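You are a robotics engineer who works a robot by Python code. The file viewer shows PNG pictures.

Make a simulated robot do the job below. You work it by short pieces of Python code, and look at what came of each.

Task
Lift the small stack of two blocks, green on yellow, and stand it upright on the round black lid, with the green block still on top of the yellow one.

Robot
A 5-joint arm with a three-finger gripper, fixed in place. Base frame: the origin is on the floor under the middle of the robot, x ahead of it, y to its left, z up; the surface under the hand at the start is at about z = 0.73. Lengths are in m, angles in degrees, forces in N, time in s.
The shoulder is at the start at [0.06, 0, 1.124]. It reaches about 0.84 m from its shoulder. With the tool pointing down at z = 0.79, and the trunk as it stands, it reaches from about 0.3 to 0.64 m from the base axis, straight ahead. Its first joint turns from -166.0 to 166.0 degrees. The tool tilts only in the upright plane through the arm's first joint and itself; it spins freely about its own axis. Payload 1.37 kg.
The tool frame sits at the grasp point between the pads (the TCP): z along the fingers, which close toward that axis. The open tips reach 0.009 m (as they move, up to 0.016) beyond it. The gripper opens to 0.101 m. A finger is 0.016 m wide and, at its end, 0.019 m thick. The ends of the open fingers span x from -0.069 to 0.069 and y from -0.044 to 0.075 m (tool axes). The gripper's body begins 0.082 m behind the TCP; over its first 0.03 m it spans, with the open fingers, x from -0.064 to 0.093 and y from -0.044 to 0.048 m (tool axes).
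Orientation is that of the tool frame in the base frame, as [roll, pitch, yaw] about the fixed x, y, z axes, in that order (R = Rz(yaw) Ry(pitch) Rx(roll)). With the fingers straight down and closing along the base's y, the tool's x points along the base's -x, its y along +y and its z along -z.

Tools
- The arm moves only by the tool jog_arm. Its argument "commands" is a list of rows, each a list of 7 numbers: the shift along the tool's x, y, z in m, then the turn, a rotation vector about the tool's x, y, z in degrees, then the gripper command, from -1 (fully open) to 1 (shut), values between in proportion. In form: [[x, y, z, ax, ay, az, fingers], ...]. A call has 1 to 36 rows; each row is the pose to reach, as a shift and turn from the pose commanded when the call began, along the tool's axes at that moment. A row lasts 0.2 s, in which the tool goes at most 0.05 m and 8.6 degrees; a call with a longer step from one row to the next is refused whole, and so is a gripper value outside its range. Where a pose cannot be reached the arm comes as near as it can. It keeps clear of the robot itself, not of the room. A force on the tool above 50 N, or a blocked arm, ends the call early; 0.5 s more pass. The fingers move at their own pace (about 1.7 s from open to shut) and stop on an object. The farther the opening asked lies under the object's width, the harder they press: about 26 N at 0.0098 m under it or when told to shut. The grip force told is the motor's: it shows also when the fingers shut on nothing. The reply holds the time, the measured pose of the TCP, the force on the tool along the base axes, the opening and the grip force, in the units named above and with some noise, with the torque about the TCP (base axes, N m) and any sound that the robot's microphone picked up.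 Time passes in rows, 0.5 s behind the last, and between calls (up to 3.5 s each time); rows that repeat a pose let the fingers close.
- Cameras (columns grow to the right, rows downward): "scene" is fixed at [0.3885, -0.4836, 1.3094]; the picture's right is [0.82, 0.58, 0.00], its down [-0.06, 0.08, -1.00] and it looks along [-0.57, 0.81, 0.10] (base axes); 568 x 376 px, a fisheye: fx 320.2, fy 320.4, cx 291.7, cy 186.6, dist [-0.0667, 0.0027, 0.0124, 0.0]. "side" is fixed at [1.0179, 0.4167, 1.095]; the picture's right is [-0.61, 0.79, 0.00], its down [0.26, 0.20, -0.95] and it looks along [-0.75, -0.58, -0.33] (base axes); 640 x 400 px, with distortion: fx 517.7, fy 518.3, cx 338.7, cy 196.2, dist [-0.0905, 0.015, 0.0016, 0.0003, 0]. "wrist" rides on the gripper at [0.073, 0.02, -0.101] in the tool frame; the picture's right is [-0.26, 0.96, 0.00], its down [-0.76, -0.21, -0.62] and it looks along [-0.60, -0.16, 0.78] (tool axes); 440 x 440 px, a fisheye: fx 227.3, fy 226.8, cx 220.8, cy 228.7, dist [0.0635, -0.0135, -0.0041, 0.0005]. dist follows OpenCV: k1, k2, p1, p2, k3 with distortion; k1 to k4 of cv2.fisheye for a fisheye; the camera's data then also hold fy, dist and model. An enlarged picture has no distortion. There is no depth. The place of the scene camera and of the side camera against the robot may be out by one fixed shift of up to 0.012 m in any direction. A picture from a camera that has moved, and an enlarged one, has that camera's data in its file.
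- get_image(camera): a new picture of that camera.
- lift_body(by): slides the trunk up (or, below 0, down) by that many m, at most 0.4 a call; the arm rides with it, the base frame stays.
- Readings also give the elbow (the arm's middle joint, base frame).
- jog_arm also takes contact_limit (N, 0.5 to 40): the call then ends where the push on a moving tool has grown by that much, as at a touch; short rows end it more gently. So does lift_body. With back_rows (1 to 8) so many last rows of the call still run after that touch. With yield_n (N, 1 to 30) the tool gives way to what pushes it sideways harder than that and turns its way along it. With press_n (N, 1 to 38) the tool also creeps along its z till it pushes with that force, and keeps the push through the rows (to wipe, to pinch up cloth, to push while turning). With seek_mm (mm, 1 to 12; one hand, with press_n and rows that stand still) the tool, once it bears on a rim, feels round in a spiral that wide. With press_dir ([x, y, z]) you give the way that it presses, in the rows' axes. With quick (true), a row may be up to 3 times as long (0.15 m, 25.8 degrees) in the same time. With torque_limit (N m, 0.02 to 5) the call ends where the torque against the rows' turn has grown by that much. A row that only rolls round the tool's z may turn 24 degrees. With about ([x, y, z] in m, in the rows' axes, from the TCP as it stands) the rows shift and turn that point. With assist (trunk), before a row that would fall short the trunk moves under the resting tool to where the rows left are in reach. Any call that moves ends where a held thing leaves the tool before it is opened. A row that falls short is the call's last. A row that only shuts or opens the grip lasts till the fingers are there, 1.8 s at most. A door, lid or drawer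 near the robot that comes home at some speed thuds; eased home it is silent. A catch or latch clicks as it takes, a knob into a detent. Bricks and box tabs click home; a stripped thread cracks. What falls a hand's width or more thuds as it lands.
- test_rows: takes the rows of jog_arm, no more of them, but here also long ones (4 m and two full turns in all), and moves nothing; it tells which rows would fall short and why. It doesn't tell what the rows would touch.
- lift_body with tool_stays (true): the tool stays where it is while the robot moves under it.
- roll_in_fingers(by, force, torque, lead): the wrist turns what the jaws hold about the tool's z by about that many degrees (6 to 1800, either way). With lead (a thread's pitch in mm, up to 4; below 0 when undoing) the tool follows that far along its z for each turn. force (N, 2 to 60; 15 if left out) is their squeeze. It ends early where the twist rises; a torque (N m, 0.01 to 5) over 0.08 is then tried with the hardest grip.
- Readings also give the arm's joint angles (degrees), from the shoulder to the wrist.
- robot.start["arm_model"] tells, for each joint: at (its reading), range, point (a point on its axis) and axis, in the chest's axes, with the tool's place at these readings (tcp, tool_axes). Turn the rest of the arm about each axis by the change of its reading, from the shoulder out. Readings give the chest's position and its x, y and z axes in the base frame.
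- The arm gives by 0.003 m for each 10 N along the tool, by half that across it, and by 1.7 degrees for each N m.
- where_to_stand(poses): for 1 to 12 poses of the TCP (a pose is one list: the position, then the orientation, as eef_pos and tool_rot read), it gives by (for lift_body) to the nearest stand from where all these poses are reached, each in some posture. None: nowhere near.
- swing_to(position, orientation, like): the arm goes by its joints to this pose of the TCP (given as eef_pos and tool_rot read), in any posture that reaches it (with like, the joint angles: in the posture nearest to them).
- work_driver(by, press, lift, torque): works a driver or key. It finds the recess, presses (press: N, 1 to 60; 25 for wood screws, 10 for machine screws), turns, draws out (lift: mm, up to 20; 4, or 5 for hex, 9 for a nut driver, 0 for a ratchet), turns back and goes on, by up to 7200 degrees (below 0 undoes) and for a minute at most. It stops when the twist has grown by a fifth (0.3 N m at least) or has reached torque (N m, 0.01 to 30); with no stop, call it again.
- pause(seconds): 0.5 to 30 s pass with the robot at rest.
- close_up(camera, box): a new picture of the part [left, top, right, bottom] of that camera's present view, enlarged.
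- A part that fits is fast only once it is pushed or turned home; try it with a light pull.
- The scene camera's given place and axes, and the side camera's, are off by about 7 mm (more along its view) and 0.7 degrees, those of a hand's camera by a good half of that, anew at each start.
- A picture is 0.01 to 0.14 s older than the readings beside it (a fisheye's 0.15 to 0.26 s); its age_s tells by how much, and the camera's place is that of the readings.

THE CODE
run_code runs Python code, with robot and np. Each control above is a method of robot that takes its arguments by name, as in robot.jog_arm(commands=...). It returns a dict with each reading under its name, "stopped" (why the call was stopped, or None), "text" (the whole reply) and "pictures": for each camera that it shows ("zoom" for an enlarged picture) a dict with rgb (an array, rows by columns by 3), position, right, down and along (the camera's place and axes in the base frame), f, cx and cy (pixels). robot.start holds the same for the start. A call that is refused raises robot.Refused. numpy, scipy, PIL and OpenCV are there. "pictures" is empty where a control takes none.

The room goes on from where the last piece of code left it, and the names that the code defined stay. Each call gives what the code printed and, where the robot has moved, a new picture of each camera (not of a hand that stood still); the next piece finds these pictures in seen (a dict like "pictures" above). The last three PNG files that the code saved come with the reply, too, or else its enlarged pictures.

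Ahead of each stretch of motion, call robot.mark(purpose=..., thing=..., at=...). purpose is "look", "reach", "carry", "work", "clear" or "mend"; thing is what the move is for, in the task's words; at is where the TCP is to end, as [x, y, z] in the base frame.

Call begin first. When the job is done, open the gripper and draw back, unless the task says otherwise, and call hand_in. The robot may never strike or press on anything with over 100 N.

Request:
begin()

```text
The code runs in /workdir/runs/start0.
time_s: 0.0
eef_pos: [0.4937, -0.0864, 0.9982]
tool_rot: [-179.9, 0.0, -179.9]
contact_force: [0.9, -0.2, 0.3]
torque: [-0.01, 0.01, 0.0]
grip_width: 0.0983
gripper_force: 0.1
joint angles: [11.3, 34.9, 0.0, 96.3, 0.0, 48.8, -11.3]
elbow: [0.2783, -0.0441, 1.3799]
trunk travel left (down, up): [-0.523, 0.067]
chest position: [0.0004, 0.001, 1.1236]
chest axes: [[1.0, 0.0004, -0.0001], [-0.0004, 1.0, -0.0004], [0.0001, 0.0004, 1.0]]
at 0 s; pictures: scene, wrist, side
```

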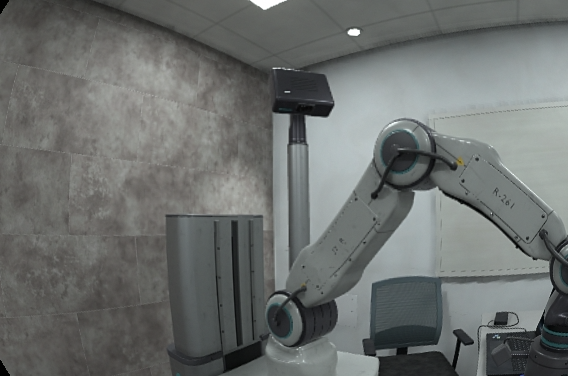

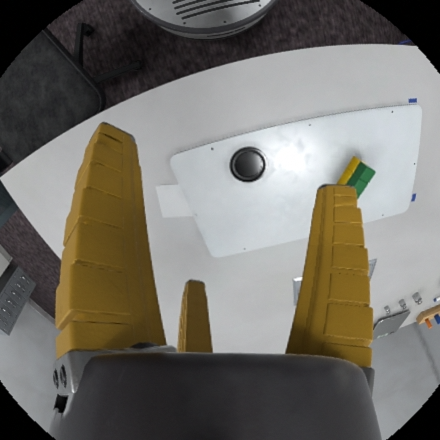

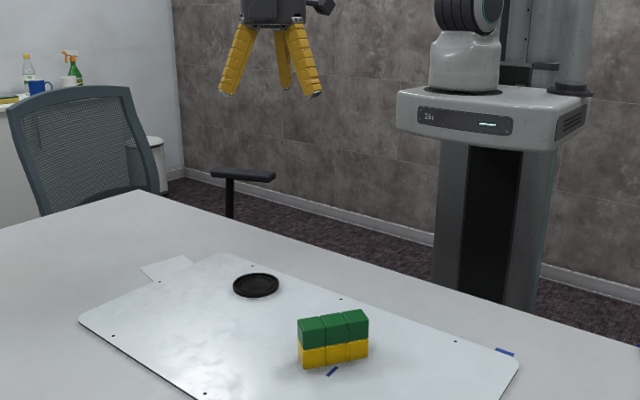

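```python
print(robot.start['text'])
print(robot.start['arm_model'])
for k,v in robot.start['pictures'].items():
    print(k,{a:b for a,b in v.items() if a!='rgb'})
z1=robot.close_up(camera='side',box=[280,290,390,390])
z2=robot.close_up(camera='side',box=[215,255,295,315])
z3=robot.close_up(camera='wrist',box=[315,135,395,215])
for z in (z1,z2,z3):
    print(z['text']); print({a:b for a,b in z['pictures']['zoom'].items() if a!='rgb'}, z['pictures']['zoom']['rgb'].shape)
```

```text
time_s: 0.0
eef_pos: [0.4937, -0.0864, 0.9982]
tool_rot: [-179.9, 0.0, -179.9]
contact_force: [0.9, -0.2, 0.3]
torque: [-0.01, 0.01, 0.0]
grip_width: 0.0983
gripper_force: 0.1
joint angles: [11.3, 34.9, 0.0, 96.3, 0.0, 48.8, -11.3]
elbow: [0.2783, -0.0441, 1.3799]
trunk travel left (down, up): [-0.523, 0.067]
chest position: [0.0004, 0.001, 1.1236]
chest axes: [[1.0, 0.0004, -0.0001], [-0.0004, 1.0, -0.0004], [0.0001, 0.0004, 1.0]]
{'at': [11.33, 34.93, 0.0, 96.31, 0.0, 48.77, -11.34], 'range': [[-164.0, 164.0], [-84.0, 118.0], [0.0, 0.0], [2.0, 147.0], [0.0, 0.0], [-115.0, 115.0], [-172.0, 172.0]], 'point': [[0.0599, -0.0004, -0.1563], [0.0599, -0.0005, 0.0001], [0.1168, -0.0119, 0.0832], [0.2776, -0.0443, 0.257], [0.3624, -0.0612, 0.2278], [0.4944, -0.0876, 0.1098], [0.4944, -0.0876, 0.0398]], 'axis': [[0.0001, 0.0004, -1.0], [0.1965, 0.9805, 0.0005], [0.0, 0.0, 0.0], [0.1965, 0.9805, 0.0005], [0.0, 0.0, 0.0], [0.1965, 0.9805, 0.0005], [0.0, 0.0005, -1.0]], 'slides': [False, False, False, False, False, False, False], 'tcp': [0.4944, -0.0875, -0.1251], 'tool_axes': [[-1.0, -0.0002, 0.0], [-0.0002, 1.0, 0.0005], [0.0, 0.0005, -1.0]]}
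scene {'position': array([ 0.3885, -0.4836,  1.3094]), 'right': array([0.8175, 0.5759, 0.    ]), 'down': array([-0.0562,  0.0798, -0.9952]), 'along': array([-0.5731,  0.8136,  0.0976]), 'f': 320.2, 'cx': 291.7, 'cy': 186.6, 'fy': 320.4, 'dist': array([-0.0667,  0.0027,  0.0124,  0.    ]), 'model': 'fisheye', 'age_s': 0.247}
wrist {'position': array([ 0.4212, -0.068 ,  1.0998]), 'right': array([ 2.639e-01,  9.645e-01, -9.000e-04]), 'down': array([ 0.7555, -0.2062,  0.6218]), 'along': array([ 0.5996, -0.1648, -0.7832]), 'f': 227.3, 'cx': 220.8, 'cy': 228.7, 'fy': 226.8, 'dist': array([ 0.0635, -0.0135, -0.0041,  0.0005]), 'model': 'fisheye', 'age_s': 0.171}
side {'position': array([1.0179, 0.4167, 1.095 ]), 'right': array([-0.6099,  0.7925,  0.    ]), 'down': array([ 0.2582,  0.1987, -0.9455]), 'along': array([-0.7492, -0.5767, -0.3258]), 'f': 517.7, 'cx': 338.7, 'cy': 196.2, 'fy': 518.3, 'dist': array([-0.0905,  0.015 ,  0.0016,  0.0003,  0.    ]), 'model': 'radial', 'age_s': 0.077}
3.89 times; it has an f, cx and cy of its own
{'position': array([1.0179, 0.4167, 1.095 ]), 'right': array([-0.6099,  0.7925,  0.    ]), 'down': array([ 0.2582,  0.1987, -0.9455]), 'along': array([-0.7492, -0.5767, -0.3258]), 'f': 2013.4, 'cx': 334.6, 'cy': -365.3, 'age_s': 0.077} (397, 640, 3)
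6.51 times; it has an f, cx and cy of its own
{'position': array([1.0179, 0.4167, 1.095 ]), 'right': array([-0.6099,  0.7925,  0.    ]), 'down': array([ 0.2582,  0.1987, -0.9455]), 'along': array([-0.7492, -0.5767, -0.3258]), 'f': 3370.5, 'cx': 868.9, 'cy': -382.8, 'age_s': 0.077} (397, 640, 3)
3.55 times; it has an f, cx and cy of its own
{'position': array([ 0.4212, -0.068 ,  1.0998]), 'right': array([ 2.639e-01,  9.645e-01, -9.000e-04]), 'down': array([ 0.7555, -0.2062,  0.6218]), 'along': array([ 0.5996, -0.1648, -0.7832]), 'f': 805.9, 'cx': -351.2, 'cy': 458.5, 'age_s': 0.171} (440, 440, 3)
at 0 s; pictures: 002_zoom.png, 003_zoom.png, 004_zoom.png
```

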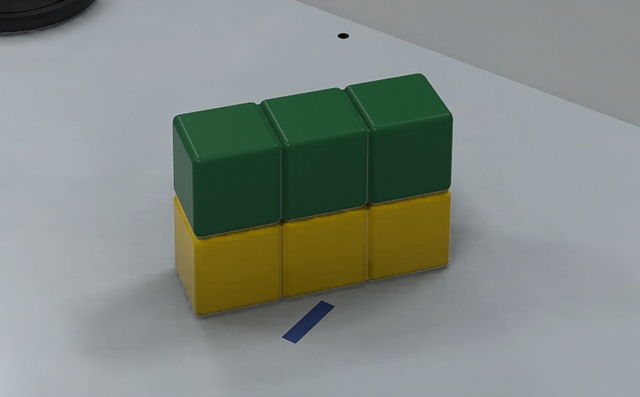

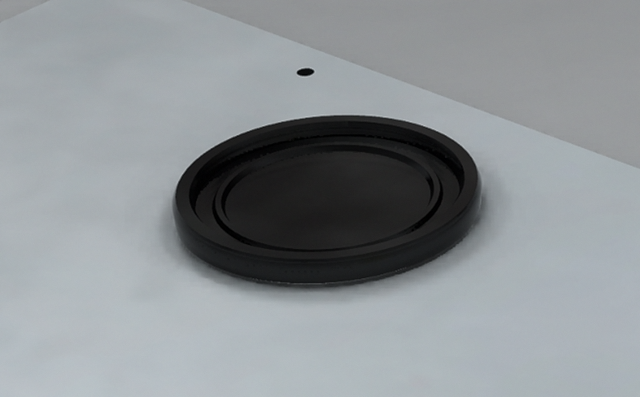

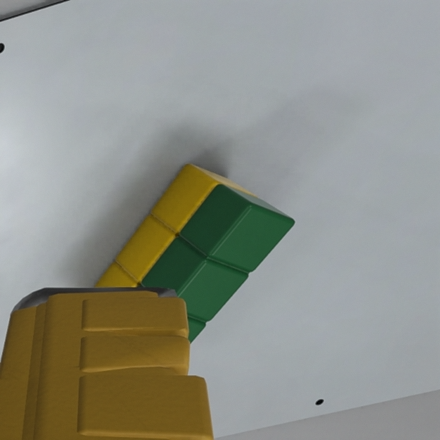

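```python
import cv2
from PIL import Image
z4=robot.close_up(camera='wrist',box=[218,134,278,194])
P=lambda z:z['pictures']['zoom']
def ray(c,u,v):
    if 'dist' in c:
        K=np.array([[c['f'],0,c['cx']],[0,c['fy'],c['cy']],[0,0,1]])
        pt=np.array([[[u,v]]],float)
        if c['model']=='fisheye': x,y=cv2.fisheye.undistortPoints(pt,K,np.array(c['dist'],float))[0,0]
        else: x,y=cv2.undistortPoints(pt,K,np.array(c['dist'],float))[0,0]
    else: x=(u-c['cx'])/c['f'];y=(v-c['cy'])/c['f']
    d=np.array(c['along'])+x*np.array(c['right'])+y*np.array(c['down'])
    return np.array(c['position']),d/np.linalg.norm(d)
def onz(c,u,v,z):
    o,d=ray(c,u,v); return o+d*(z-o[2])/d[2]
def tri(rs):
    A=np.zeros((3,3));b=np.zeros(3)
    for o,d in rs:
        M=np.eye(3)-np.outer(d,d);A+=M;b+=M@o
    p=np.linalg.solve(A,b)
    return p,[np.linalg.norm(np.cross(p-o,d)) for o,d in rs]
np.set_printoptions(precision=4,suppress=True)
s1,s2,w1,w2=P(z1),P(z2),P(z3),P(z4)
for uv in [(197,317),(449,266),(176,272)]:
    print('bottom',onz(s1,*uv,0.73))
for zz in (0.78,0.79):
  for uv in [(194,161),(453,113),(423,71),(172,117)]:
    print('top',onz(s1,*uv,zz))
print(tri([ray(s1,453,113),ray(w1,297,221)]))
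print(tri([ray(s1,423,71),ray(w1,252,203)]))
for uv in [(175,195),(480,178),(330,116),(326,262)]: print('lid',onz(s2,*uv,0.74))
print({a:b for a,b in w2.items() if a!='rgb'})
Image.fromarray(robot.start['pictures']['wrist']['rgb']).resize((1320,1320),Image.BICUBIC).save('w.png')
Image.fromarray(robot.start['pictures']['side']['rgb']).resize((1600,1000),Image.BICUBIC).save('s.png')
Image.fromarray(w2['rgb']).resize((880,880),Image.BICUBIC).save('w2.png')
```

```text
bottom [0.6677 0.0984 0.73  ]
bottom [0.6056 0.1414 0.73  ]
bottom [0.6562 0.0802 0.73  ]
top [0.6665 0.0978 0.78  ]
top [0.6037 0.1403 0.78  ]
top [0.5905 0.1206 0.78  ]
top [0.654  0.0784 0.78  ]
top [0.6777 0.1079 0.79  ]
top [0.6169 0.1491 0.79  ]
top [0.6041 0.13   0.79  ]
top [0.6655 0.0892 0.79  ]
(array([0.6123, 0.1477, 0.7874]), [np.float64(0.0014203909560334966), np.float64(0.0014203909560334634)])
(array([0.5995, 0.1288, 0.7876]), [np.float64(0.0015863252805566408), np.float64(0.0015863252805566894)])
lid [ 0.5963 -0.0969  0.74  ]
lid [ 0.5507 -0.05    0.74  ]
lid [ 0.5503 -0.0971  0.74  ]
lid [ 0.5964 -0.0502  0.74  ]
{'position': array([ 0.4212, -0.068 ,  1.0998]), 'right': array([ 0.2639,  0.9645, -0.0009]), 'down': array([ 0.7555, -0.2062,  0.6218]), 'along': array([ 0.5996, -0.1648, -0.7832]), 'f': 1500.5, 'cx': 27.7, 'cy': 670.4, 'age_s': 0.171}
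at 0 s; pictures: w.png, s.png, w2.png
```

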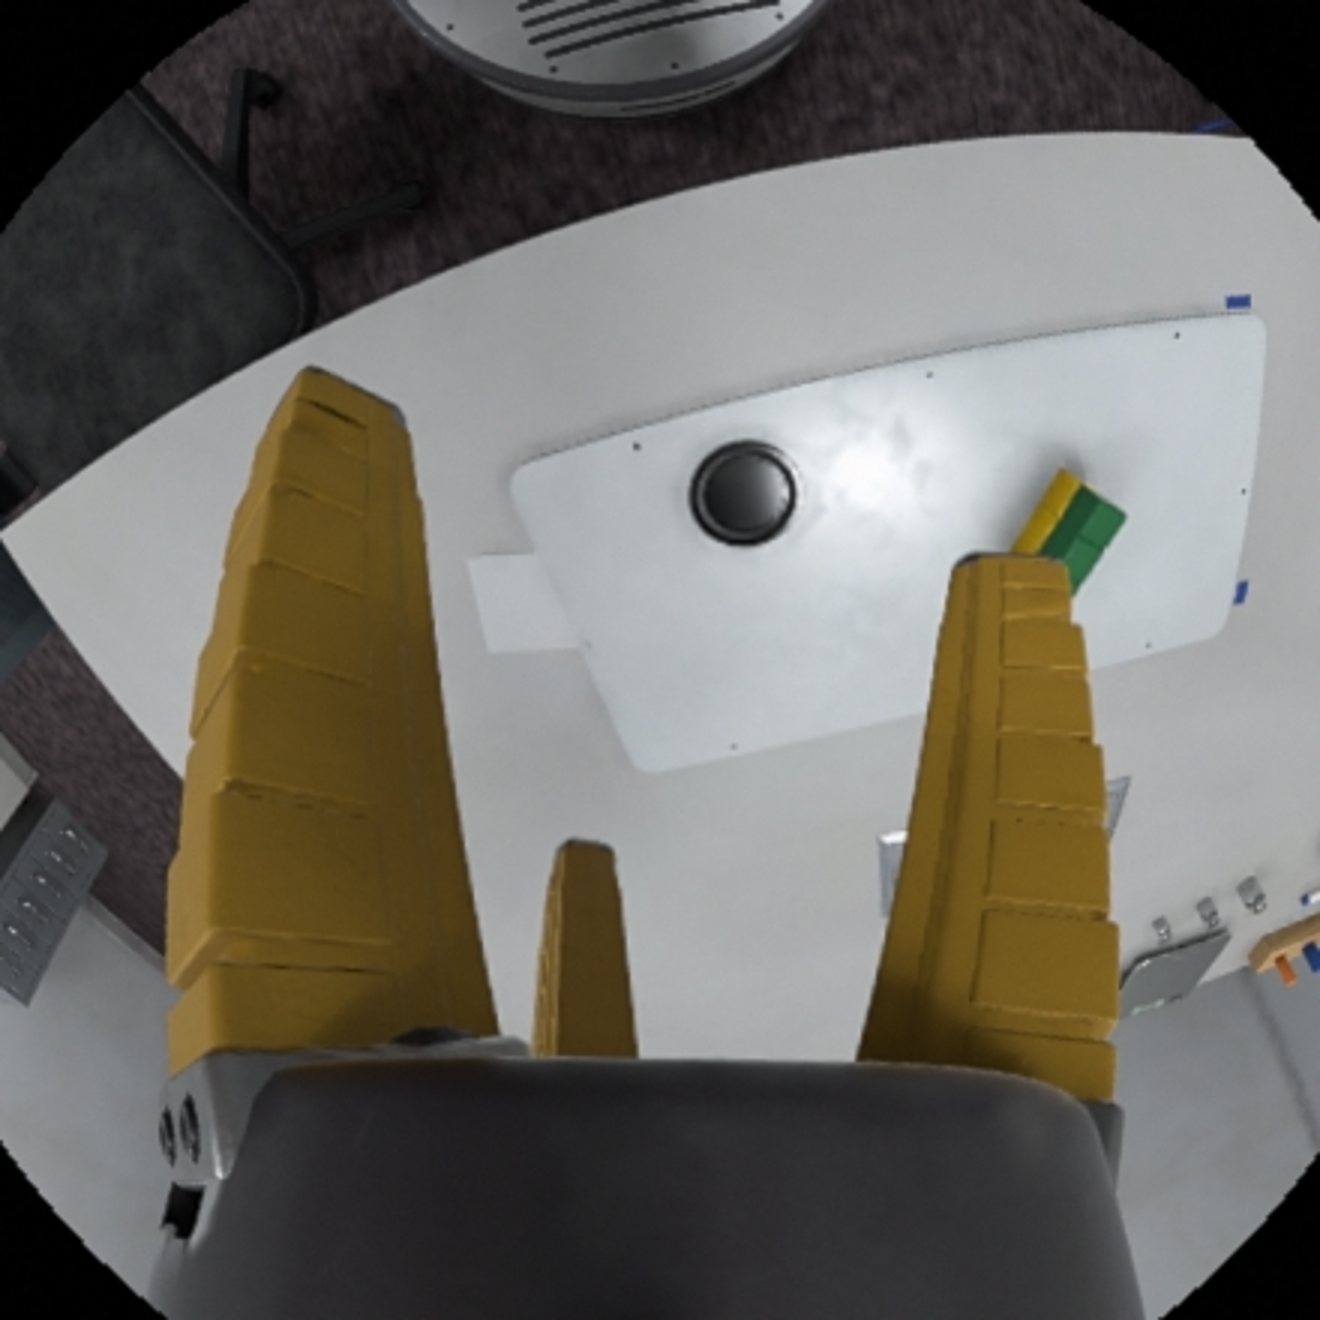

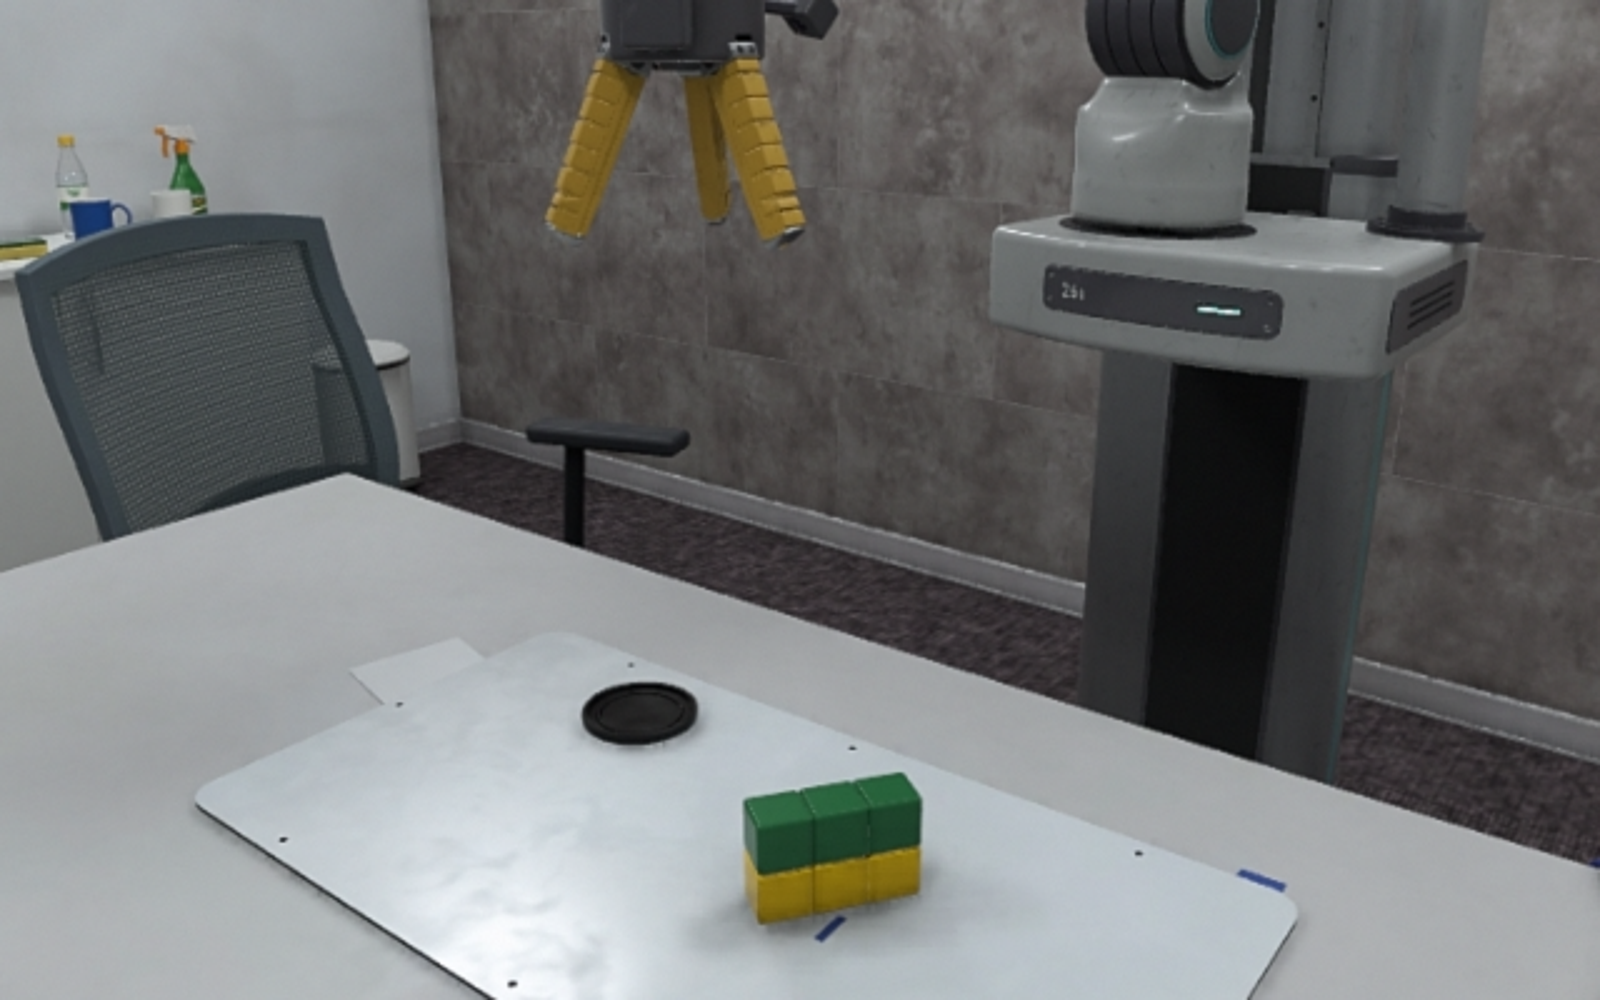

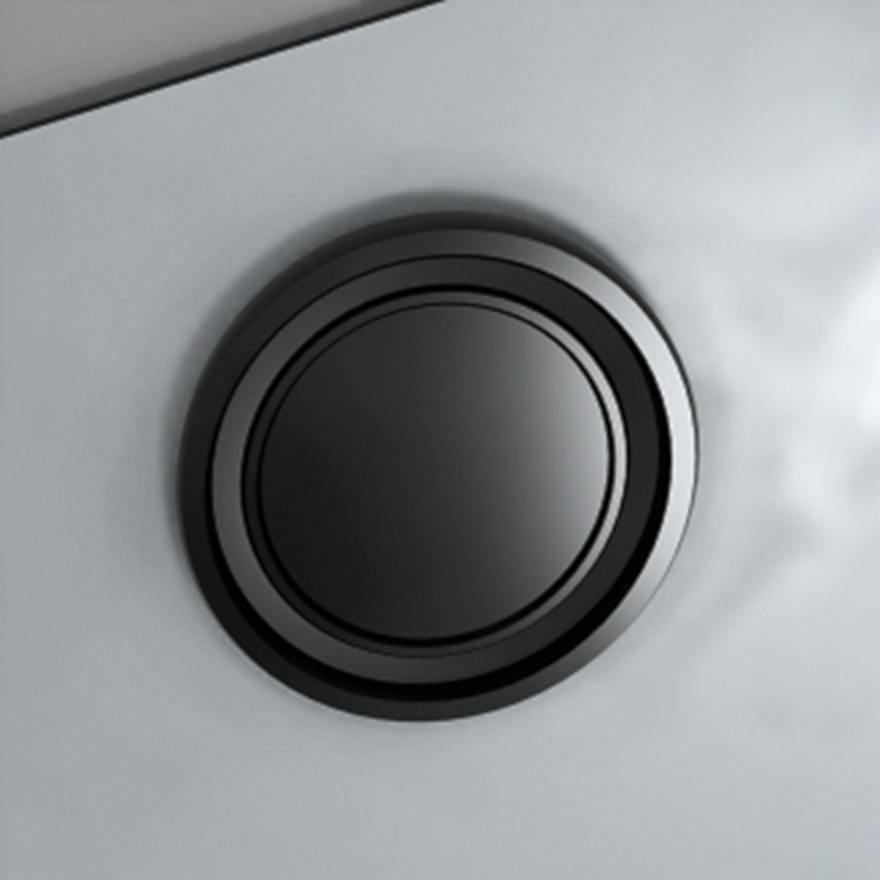

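```python
g1=P(robot.close_up(camera='side',box=[205,5,345,105]))
print({a:b for a,b in g1.items() if a!='rgb'})
Image.fromarray(g1['rgb']).resize((1600,int(g1['rgb'].shape[0]*2.5)),Image.BICUBIC).save('g1.png')
W0=robot.start['pictures']['wrist'];S0=robot.start['pictures']['side']
pairs=[((637,446),(631,665)),((930,374),(852,748)),((1177,335),(1138,853)),((734,746),(283,840)),((588,646),(399,704))]
for w,s in pairs:
    print(tri([ray(W0,(w[0]+.5)/3-.5,(w[1]+.5)/3-.5),ray(S0,(s[0]+.5)/2.5-.5,(s[1]+.5)/2.5-.5)]))
g2=P(robot.close_up(camera='wrist',box=[40,100,240,370]))
g3=P(robot.close_up(camera='wrist',box=[240,170,400,370]))
Image.fromarray(np.hstack([g2['rgb'],g3['rgb']])).resize((1760,880),Image.BICUBIC).save('g2.png')
```

```text
{'position': array([1.0179, 0.4167, 1.095 ]), 'right': array([-0.6099,  0.7925,  0.    ]), 'down': array([ 0.2582,  0.1987, -0.9455]), 'along': array([-0.7492, -0.5767, -0.3258]), 'f': 1983.5, 'cx': 569.2, 'cy': 747.2, 'age_s': 0.077}
(array([ 0.5352, -0.1166,  0.7384]), [np.float64(0.003787683680564405), np.float64(0.0037876836805643935)])
(array([0.5302, 0.0479, 0.7387]), [np.float64(0.0028187631419952794), np.float64(0.0028187631419952426)])
(array([0.5252, 0.2115, 0.7376]), [np.float64(0.0009981317534852254), np.float64(0.0009981317534852071)])
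(array([ 0.7698, -0.1117,  0.7375]), [np.float64(0.0040682987552873836), np.float64(0.004068298755287641)])
(array([ 0.6548, -0.1848,  0.7387]), [np.float64(0.0032374621486478106), np.float64(0.0032374621486477334)])
at 0 s; pictures: g1.png, g2.png
```

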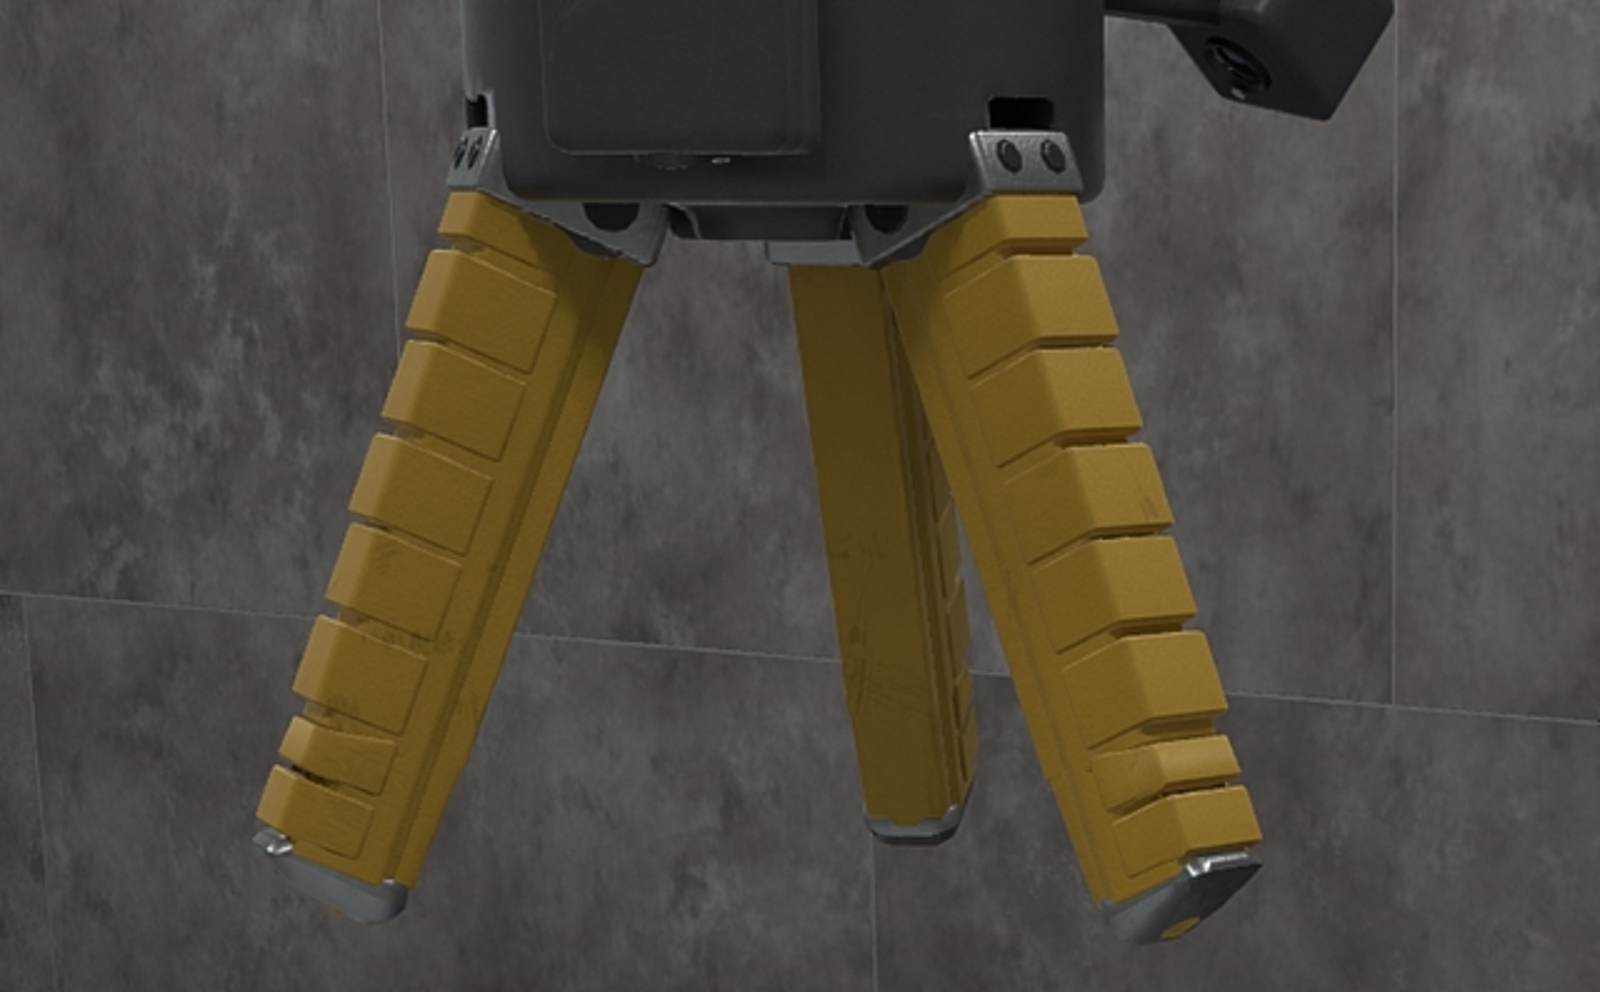

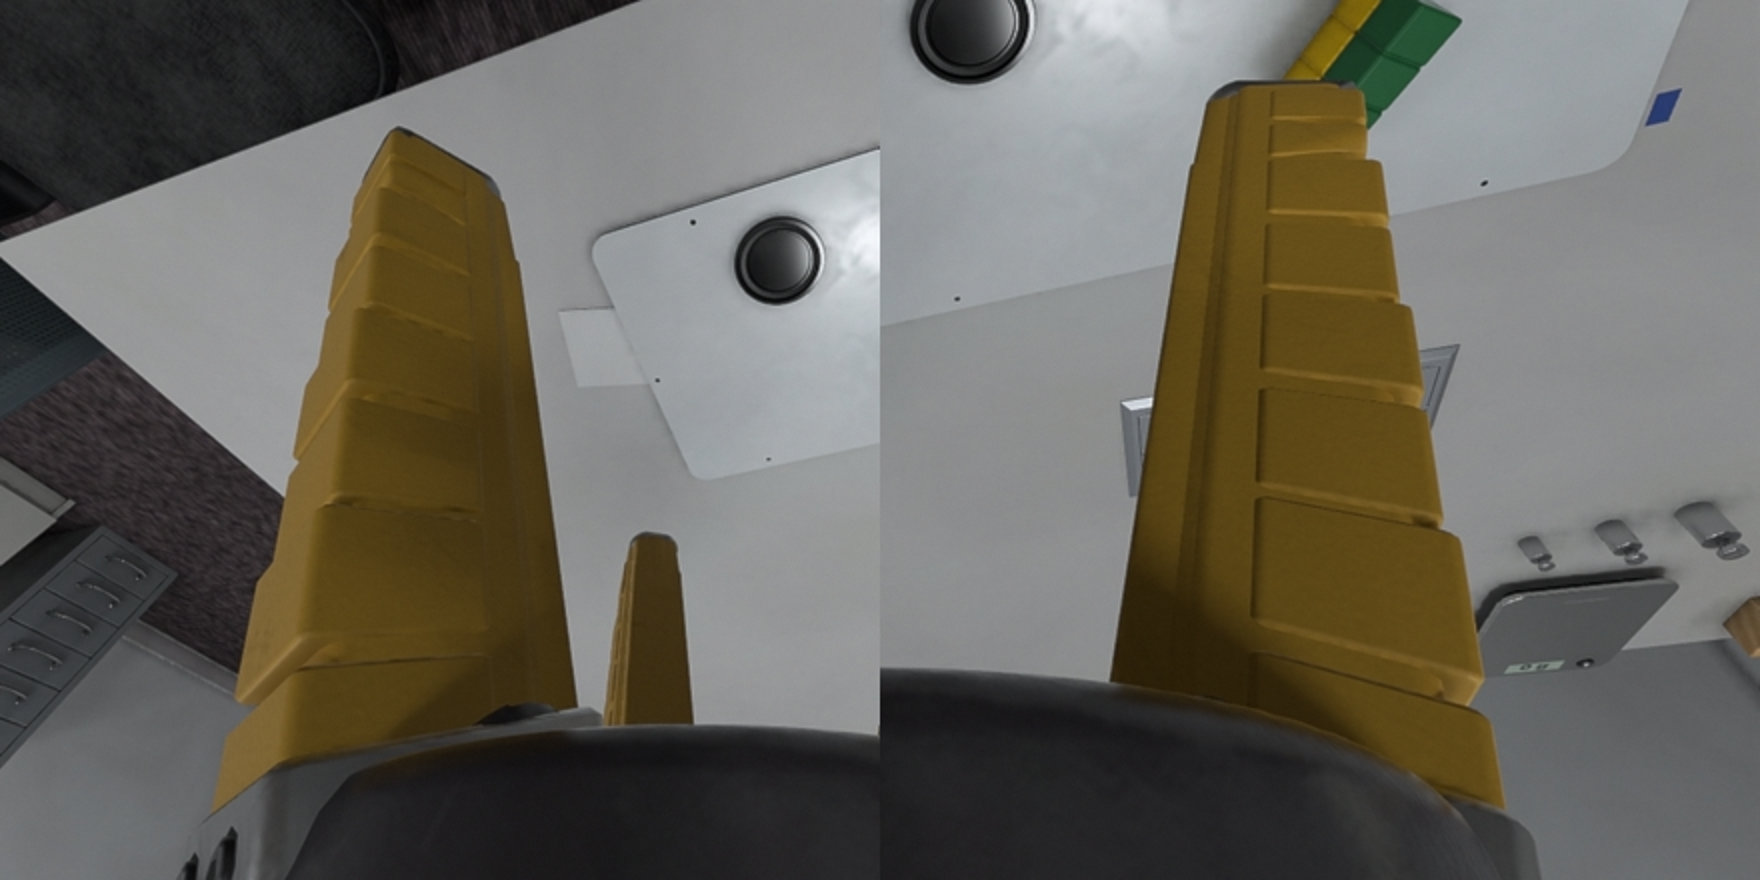

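```python
def zoom(cam,box,name=None,k=2):
    c=P(robot.close_up(camera=cam,box=box))
    if name: Image.fromarray(c['rgb']).resize((int(c['rgb'].shape[1]*k),int(c['rgb'].shape[0]*k)),Image.BICUBIC).save(name)
    print(name,c['f'],c['cx'],c['cy'])
    return c
f1=zoom('wrist',[295,175,375,255],'f1.png',2.5)
f2=zoom('side',[210,55,270,100],'f2.png',2.5)
f3=zoom('wrist',[155,272,240,357],'f3.png',2.5)
```

```text
f1.png 960.9 -323.5 288.6
f2.png 4426.2 1172.9 1223.5
f3.png 989.3 335.3 -191.3
at 0 s; pictures: f1.png, f2.png, f3.png
```

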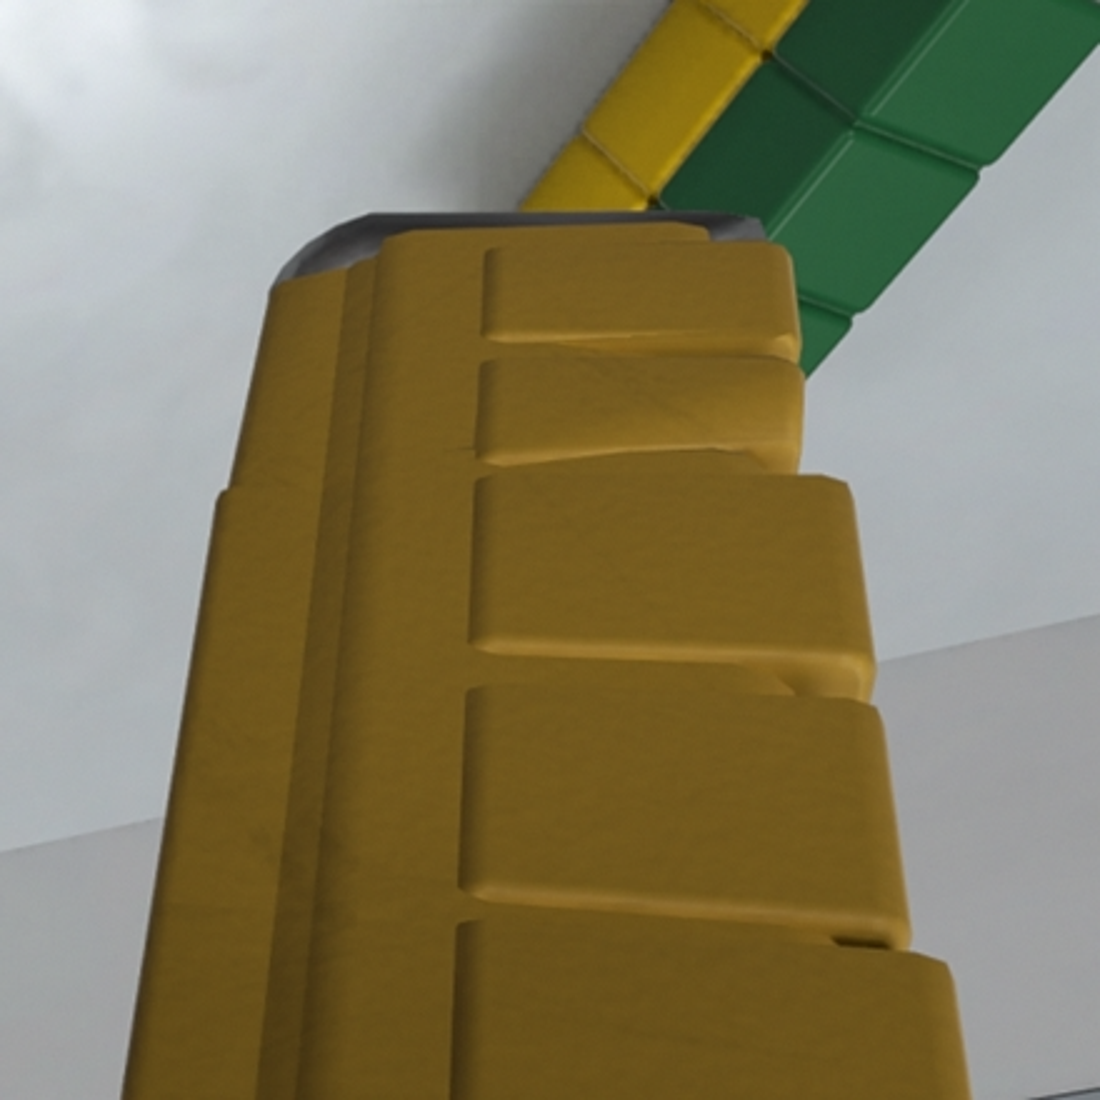

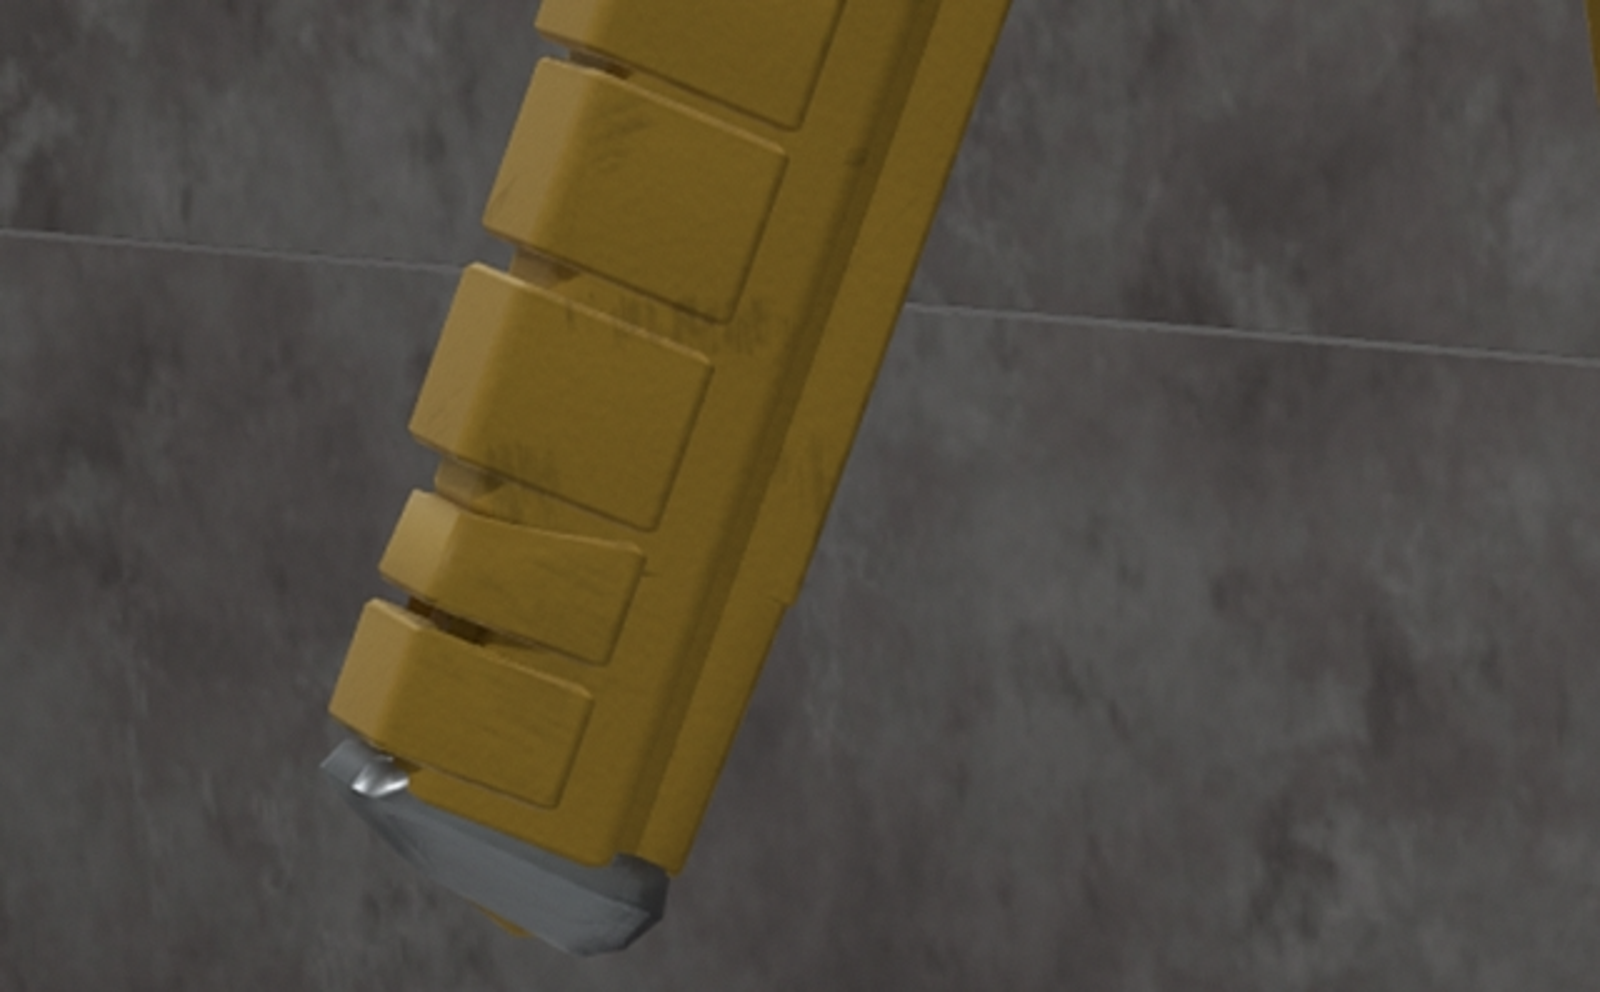

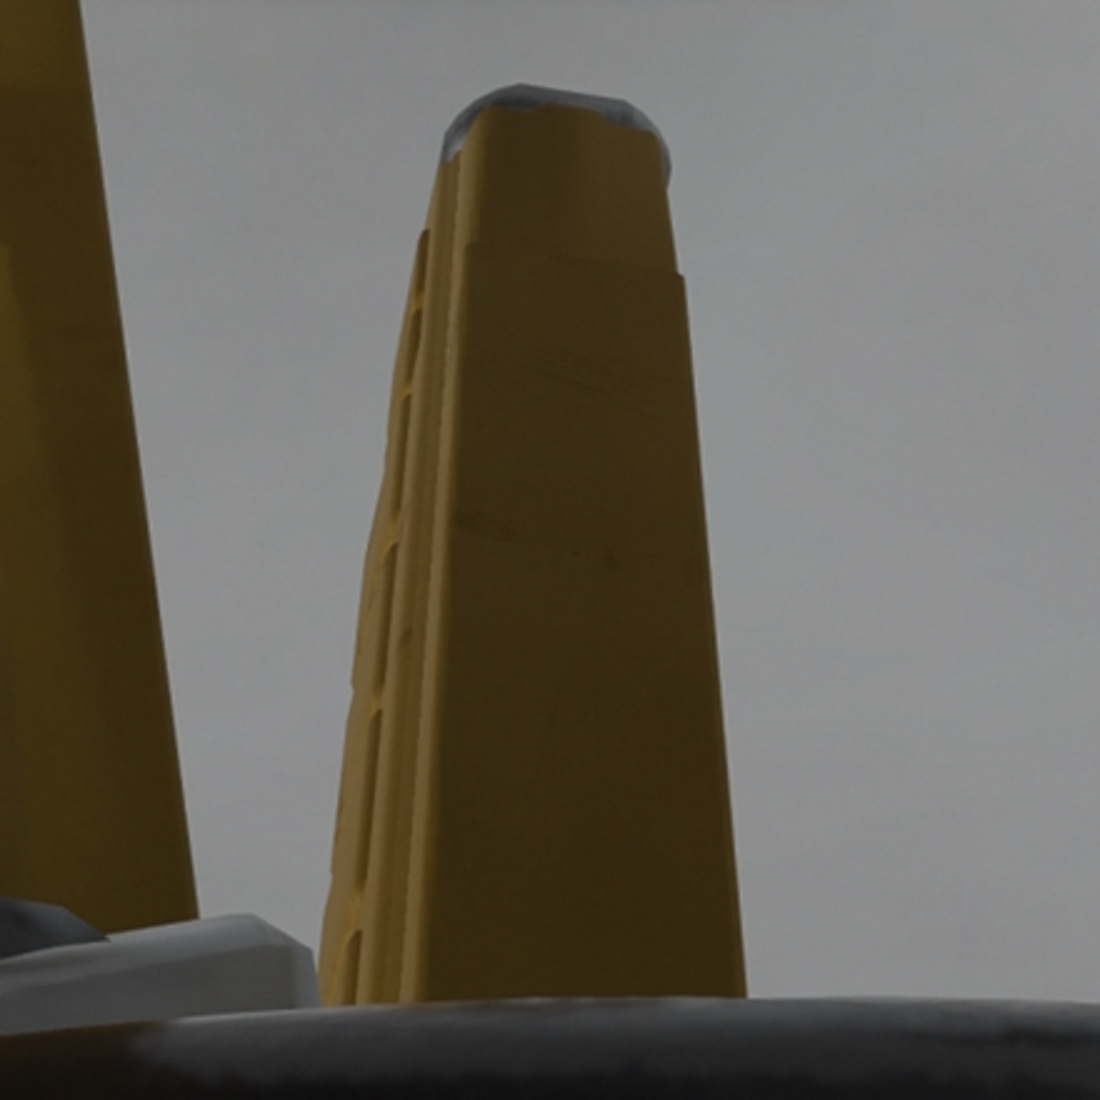

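```python
from scipy.spatial.transform import Rotation as Rot
from scipy.optimize import least_squares
for yaw in (145.3,):
    r=robot.where_to_stand(poses=[[0.635,0.11,0.755,180,0,yaw],[0.635,0.11,0.86,180,0,yaw],[0.575,-0.07,0.76,180,0,yaw],[0.575,-0.07,0.90,180,0,yaw]])
    print(r['text'])
r=robot.where_to_stand(poses=[[0.66,0.12,0.745,180,0,145.3]]);print(r['text'])
tcp0=np.array(robot.start['eef_pos']);R0=Rot.from_euler('xyz',robot.start['tool_rot'],degrees=True).as_matrix()
def proj(c,p):
    d=np.array(p)-c['position'];return np.array([c['cx']+c['f']*(d@c['right'])/(d@c['along']),c['cy']+c['f']*(d@c['down'])/(d@c['along'])])
def edgept(ang,s,z,r0,k,h0,m):
    a=np.radians(ang);e=np.array([np.cos(a),np.sin(a),0]);t=np.array([-np.sin(a),np.cos(a),0])
    return e*(r0+k*z)+s*t*(h0+m*z)+np.array([0,0,-z])
obs=[(-30,1,(642,268)),(-30,1,(468,768)),(90,-1,(880,272)),(90,-1,(1046,778)),(210,1,(788,268)),(210,1,(850,720)),(210,-1,(922,720))]
def res(x):
    out=[]
    for ang,s,uv in obs:
        a=proj(g1,tcp0+x[4]*g1['right']+edgept(ang,s,-0.07,*x[:4]));b=proj(g1,tcp0+x[4]*g1['right']+edgept(ang,s,0,*x[:4]))
        p=(np.array(uv)+.5)/2.5-.5;d=(b-a)/np.linalg.norm(b-a);out.append(d[0]*(p-a)[1]-d[1]*(p-a)[0])
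    return out
s=least_squares(res,[0.05,0.4,0.008,0,0]);print(s.x,s.fun,np.degrees(np.arctan(s.x[1])))
print(proj(g1,tcp0+s.x[4]*g1['right']+edgept(-30,0,0.009,*s.x[:4]))*2.5, proj(g1,tcp0+s.x[4]*g1['right']+np.array([0,0,0.082]))*2.5)
```

```text
by: None
by: None
[ 0.0573  0.4238  0.0054 -0.0011 -0.0092] [-0.6088 -0.2391 -1.0138 -1.1586  0.5934  1.716   0.897 ] 22.968124449868387
[391.1365 957.3694] [786.9914 272.1161]
at 0 s; pictures: scene, wrist, side
```

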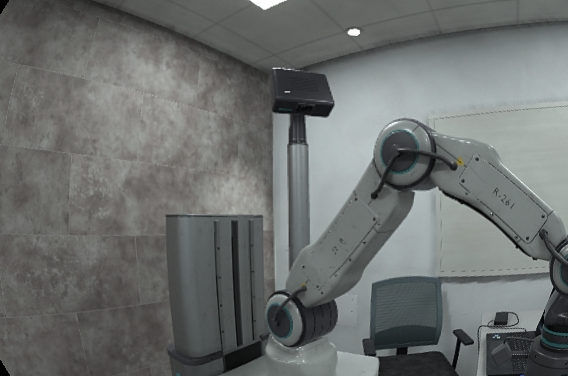

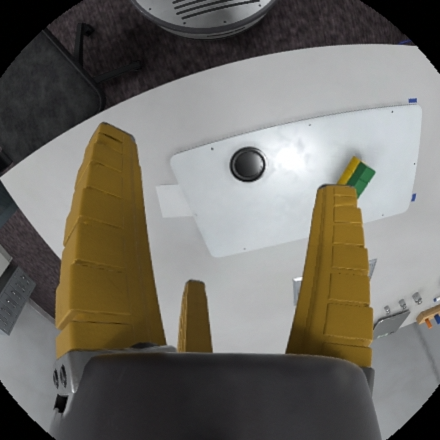

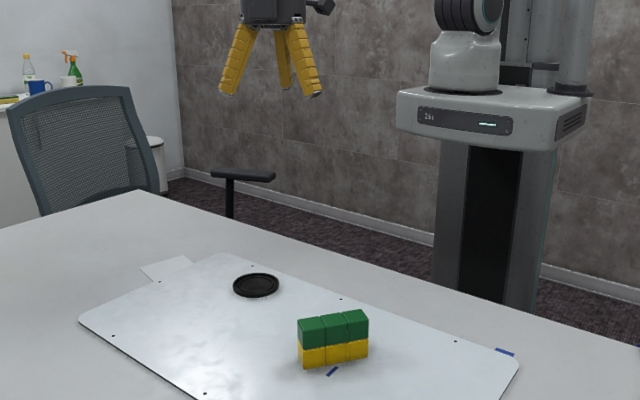

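```python
for x in (0.55,0.58,0.60,0.61,0.62,0.63,0.635,0.64,0.65):
    print(x,[robot.where_to_stand(poses=[[x,0.11,z,180,0,145.3]])['text'] for z in (0.755,0.80,0.85)])
def Rdown(yaw): return Rot.from_euler('xyz',[180,0,yaw],degrees=True).as_matrix()
def row(p0,Ra,p,Rb,g):
    return list(map(float,Ra.T@(np.array(p)-p0)))+list(map(float,Rot.from_matrix(Ra.T@Rb).as_rotvec(degrees=True)))+[float(g)]
for p in ([0.635,0.11,0.85],[0.635,0.11,0.755]):
    print(robot.test_rows(commands=[row(tcp0,R0,p,Rdown(145.3),-1)])['text'])
```

```text
0.55 ['by: -0.1', 'by: -0.1', 'by: 0.0']
0.58 ['by: -0.1', 'by: -0.1', 'by: 0.0']
0.6 ['by: -0.1', 'by: -0.1', 'by: 0.0']
0.61 ['by: -0.1', 'by: -0.1', 'by: 0.0']
0.62 ['by: -0.1', 'by: -0.1', 'by: 0.0']
0.63 ['by: None', 'by: None', 'by: None']
0.635 ['by: None', 'by: None', 'by: None']
0.64 ['by: None', 'by: None', 'by: None']
0.65 ['by: None', 'by: None', 'by: None']
every row is in reach
every row is in reach
at 0 s; pictures: scene, wrist, side
```

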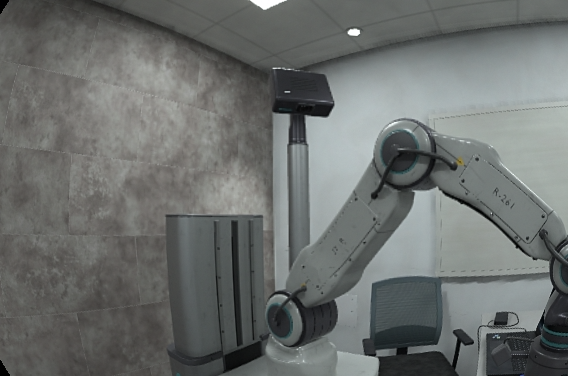

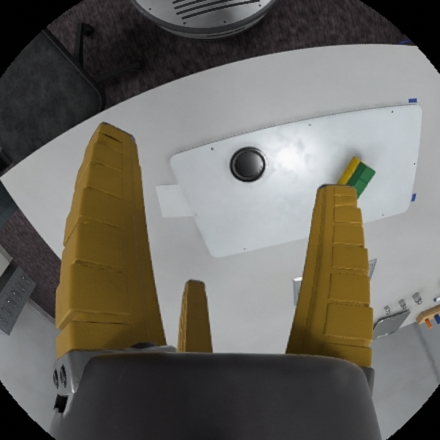

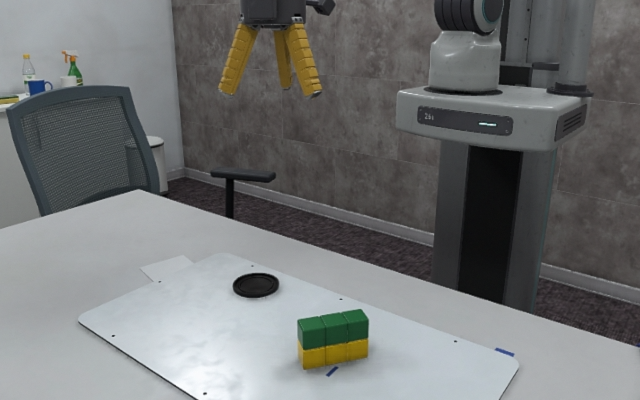

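```python
def show(r): print(r['text'])
def smooth(t): return t*t*(3-2*t)
pre=np.array([0.6315,0.111,0.835]); yaw=145.4
robot.mark(purpose='reach',thing='stack of two blocks',at=pre.tolist())
r=robot.lift_body(by=-0.1);show(r)
pc=np.array(r['eef_pos']);Rc=Rdown(180.0)
N=10;rows=[]
for i in range(1,N+1):
    t=i/N;s=smooth(t)
    p=pc+(pre-pc)*s; p[2]=pc[2]+(pre[2]-pc[2])*smooth(t**1.4)
    rows.append(row(pc,Rc,p,Rdown(180+(yaw-180)*s),-1+0.42*min(1,t*1.5)))
print(robot.test_rows(commands=rows)['text'])
r=robot.jog_arm(commands=rows);show(r)
pc=pre.copy();Rc=Rdown(yaw)
```

```text
time_s: 1.8
eef_pos: [0.4951, -0.0874, 0.9009]
tool_rot: [-179.9, 0.0, -179.9]
contact_force: [-0.1, 0.4, -0.2]
torque: [-0.01, -0.03, -0.03]
grip_width: 0.0983
gripper_force: 0.0
joint angles: [11.3, 34.9, 0.0, 96.2, 0.0, 48.9, -11.3]
elbow: [0.2794, -0.0409, 1.284]
trunk travel left (down, up): [-0.423, 0.167]
chest position: [0.0011, 0.0006, 1.0245]
chest axes: [[1.0, 0.0, -0.0001], [0.0, 1.0, -0.0004], [0.0001, 0.0004, 1.0]]
every row is in reach
time_s: 4.8
eef_pos: [0.6318, 0.1149, 0.8326]
tool_rot: [-179.9, -0.1, 145.6]
contact_force: [-0.1, -0.4, 0.0]
torque: [-0.01, -0.01, 0.02]
grip_width: 0.0782
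gripper_force: 1.6
joint angles: [-11.1, 66.5, 0.0, 43.8, 0.0, 69.8, 45.6]
elbow: [0.379, 0.0623, 1.1277]
joints allow a turn about the tool's z of: [120.0, -210.0]
trunk travel left (down, up): [-0.423, 0.167]
chest position: [0.0013, 0.0008, 1.0245]
chest axes: [[1.0, 0.0, -0.0005], [0.0, 1.0, -0.001], [0.0005, 0.001, 1.0]]
at 5 s; pictures: scene, wrist, side
```

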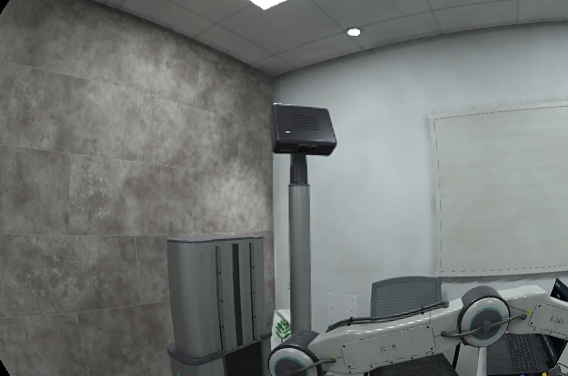

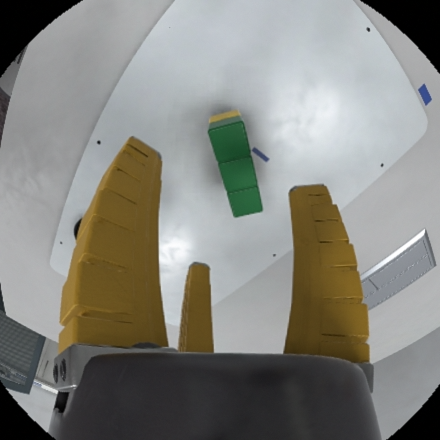

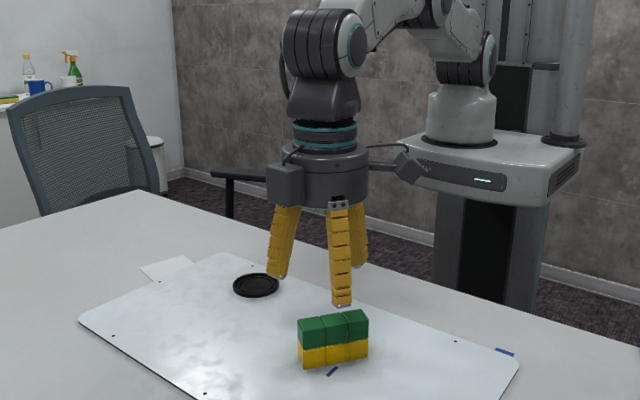

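```python
r1=r
for i in range(3):
    q=robot.get_image(camera='wrist');print(q['text'],q['pictures']['wrist']['position'],q['pictures']['wrist']['along'])
W1=q['pictures']['wrist'];S1=seen['side']
w3=zoom('wrist',[175,100,300,225],'w3.png',2.5)
s3=zoom('side',[250,190,400,380],'s3.png',2.5)
Image.fromarray(W1['rgb']).resize((1320,1320),Image.BICUBIC).save('w.png')
```

```text
taken [0.583  0.1715 0.9334] [ 0.3997 -0.4767 -0.7829]
taken [0.583  0.1715 0.9334] [ 0.3997 -0.4767 -0.7829]
taken [0.583  0.1715 0.9334] [ 0.3997 -0.4767 -0.7829]
w3.png 696.4 159.4 451.2
s3.png 1069.1 348.7 12.8
at 5 s; pictures: w3.png, s3.png, w.png
```

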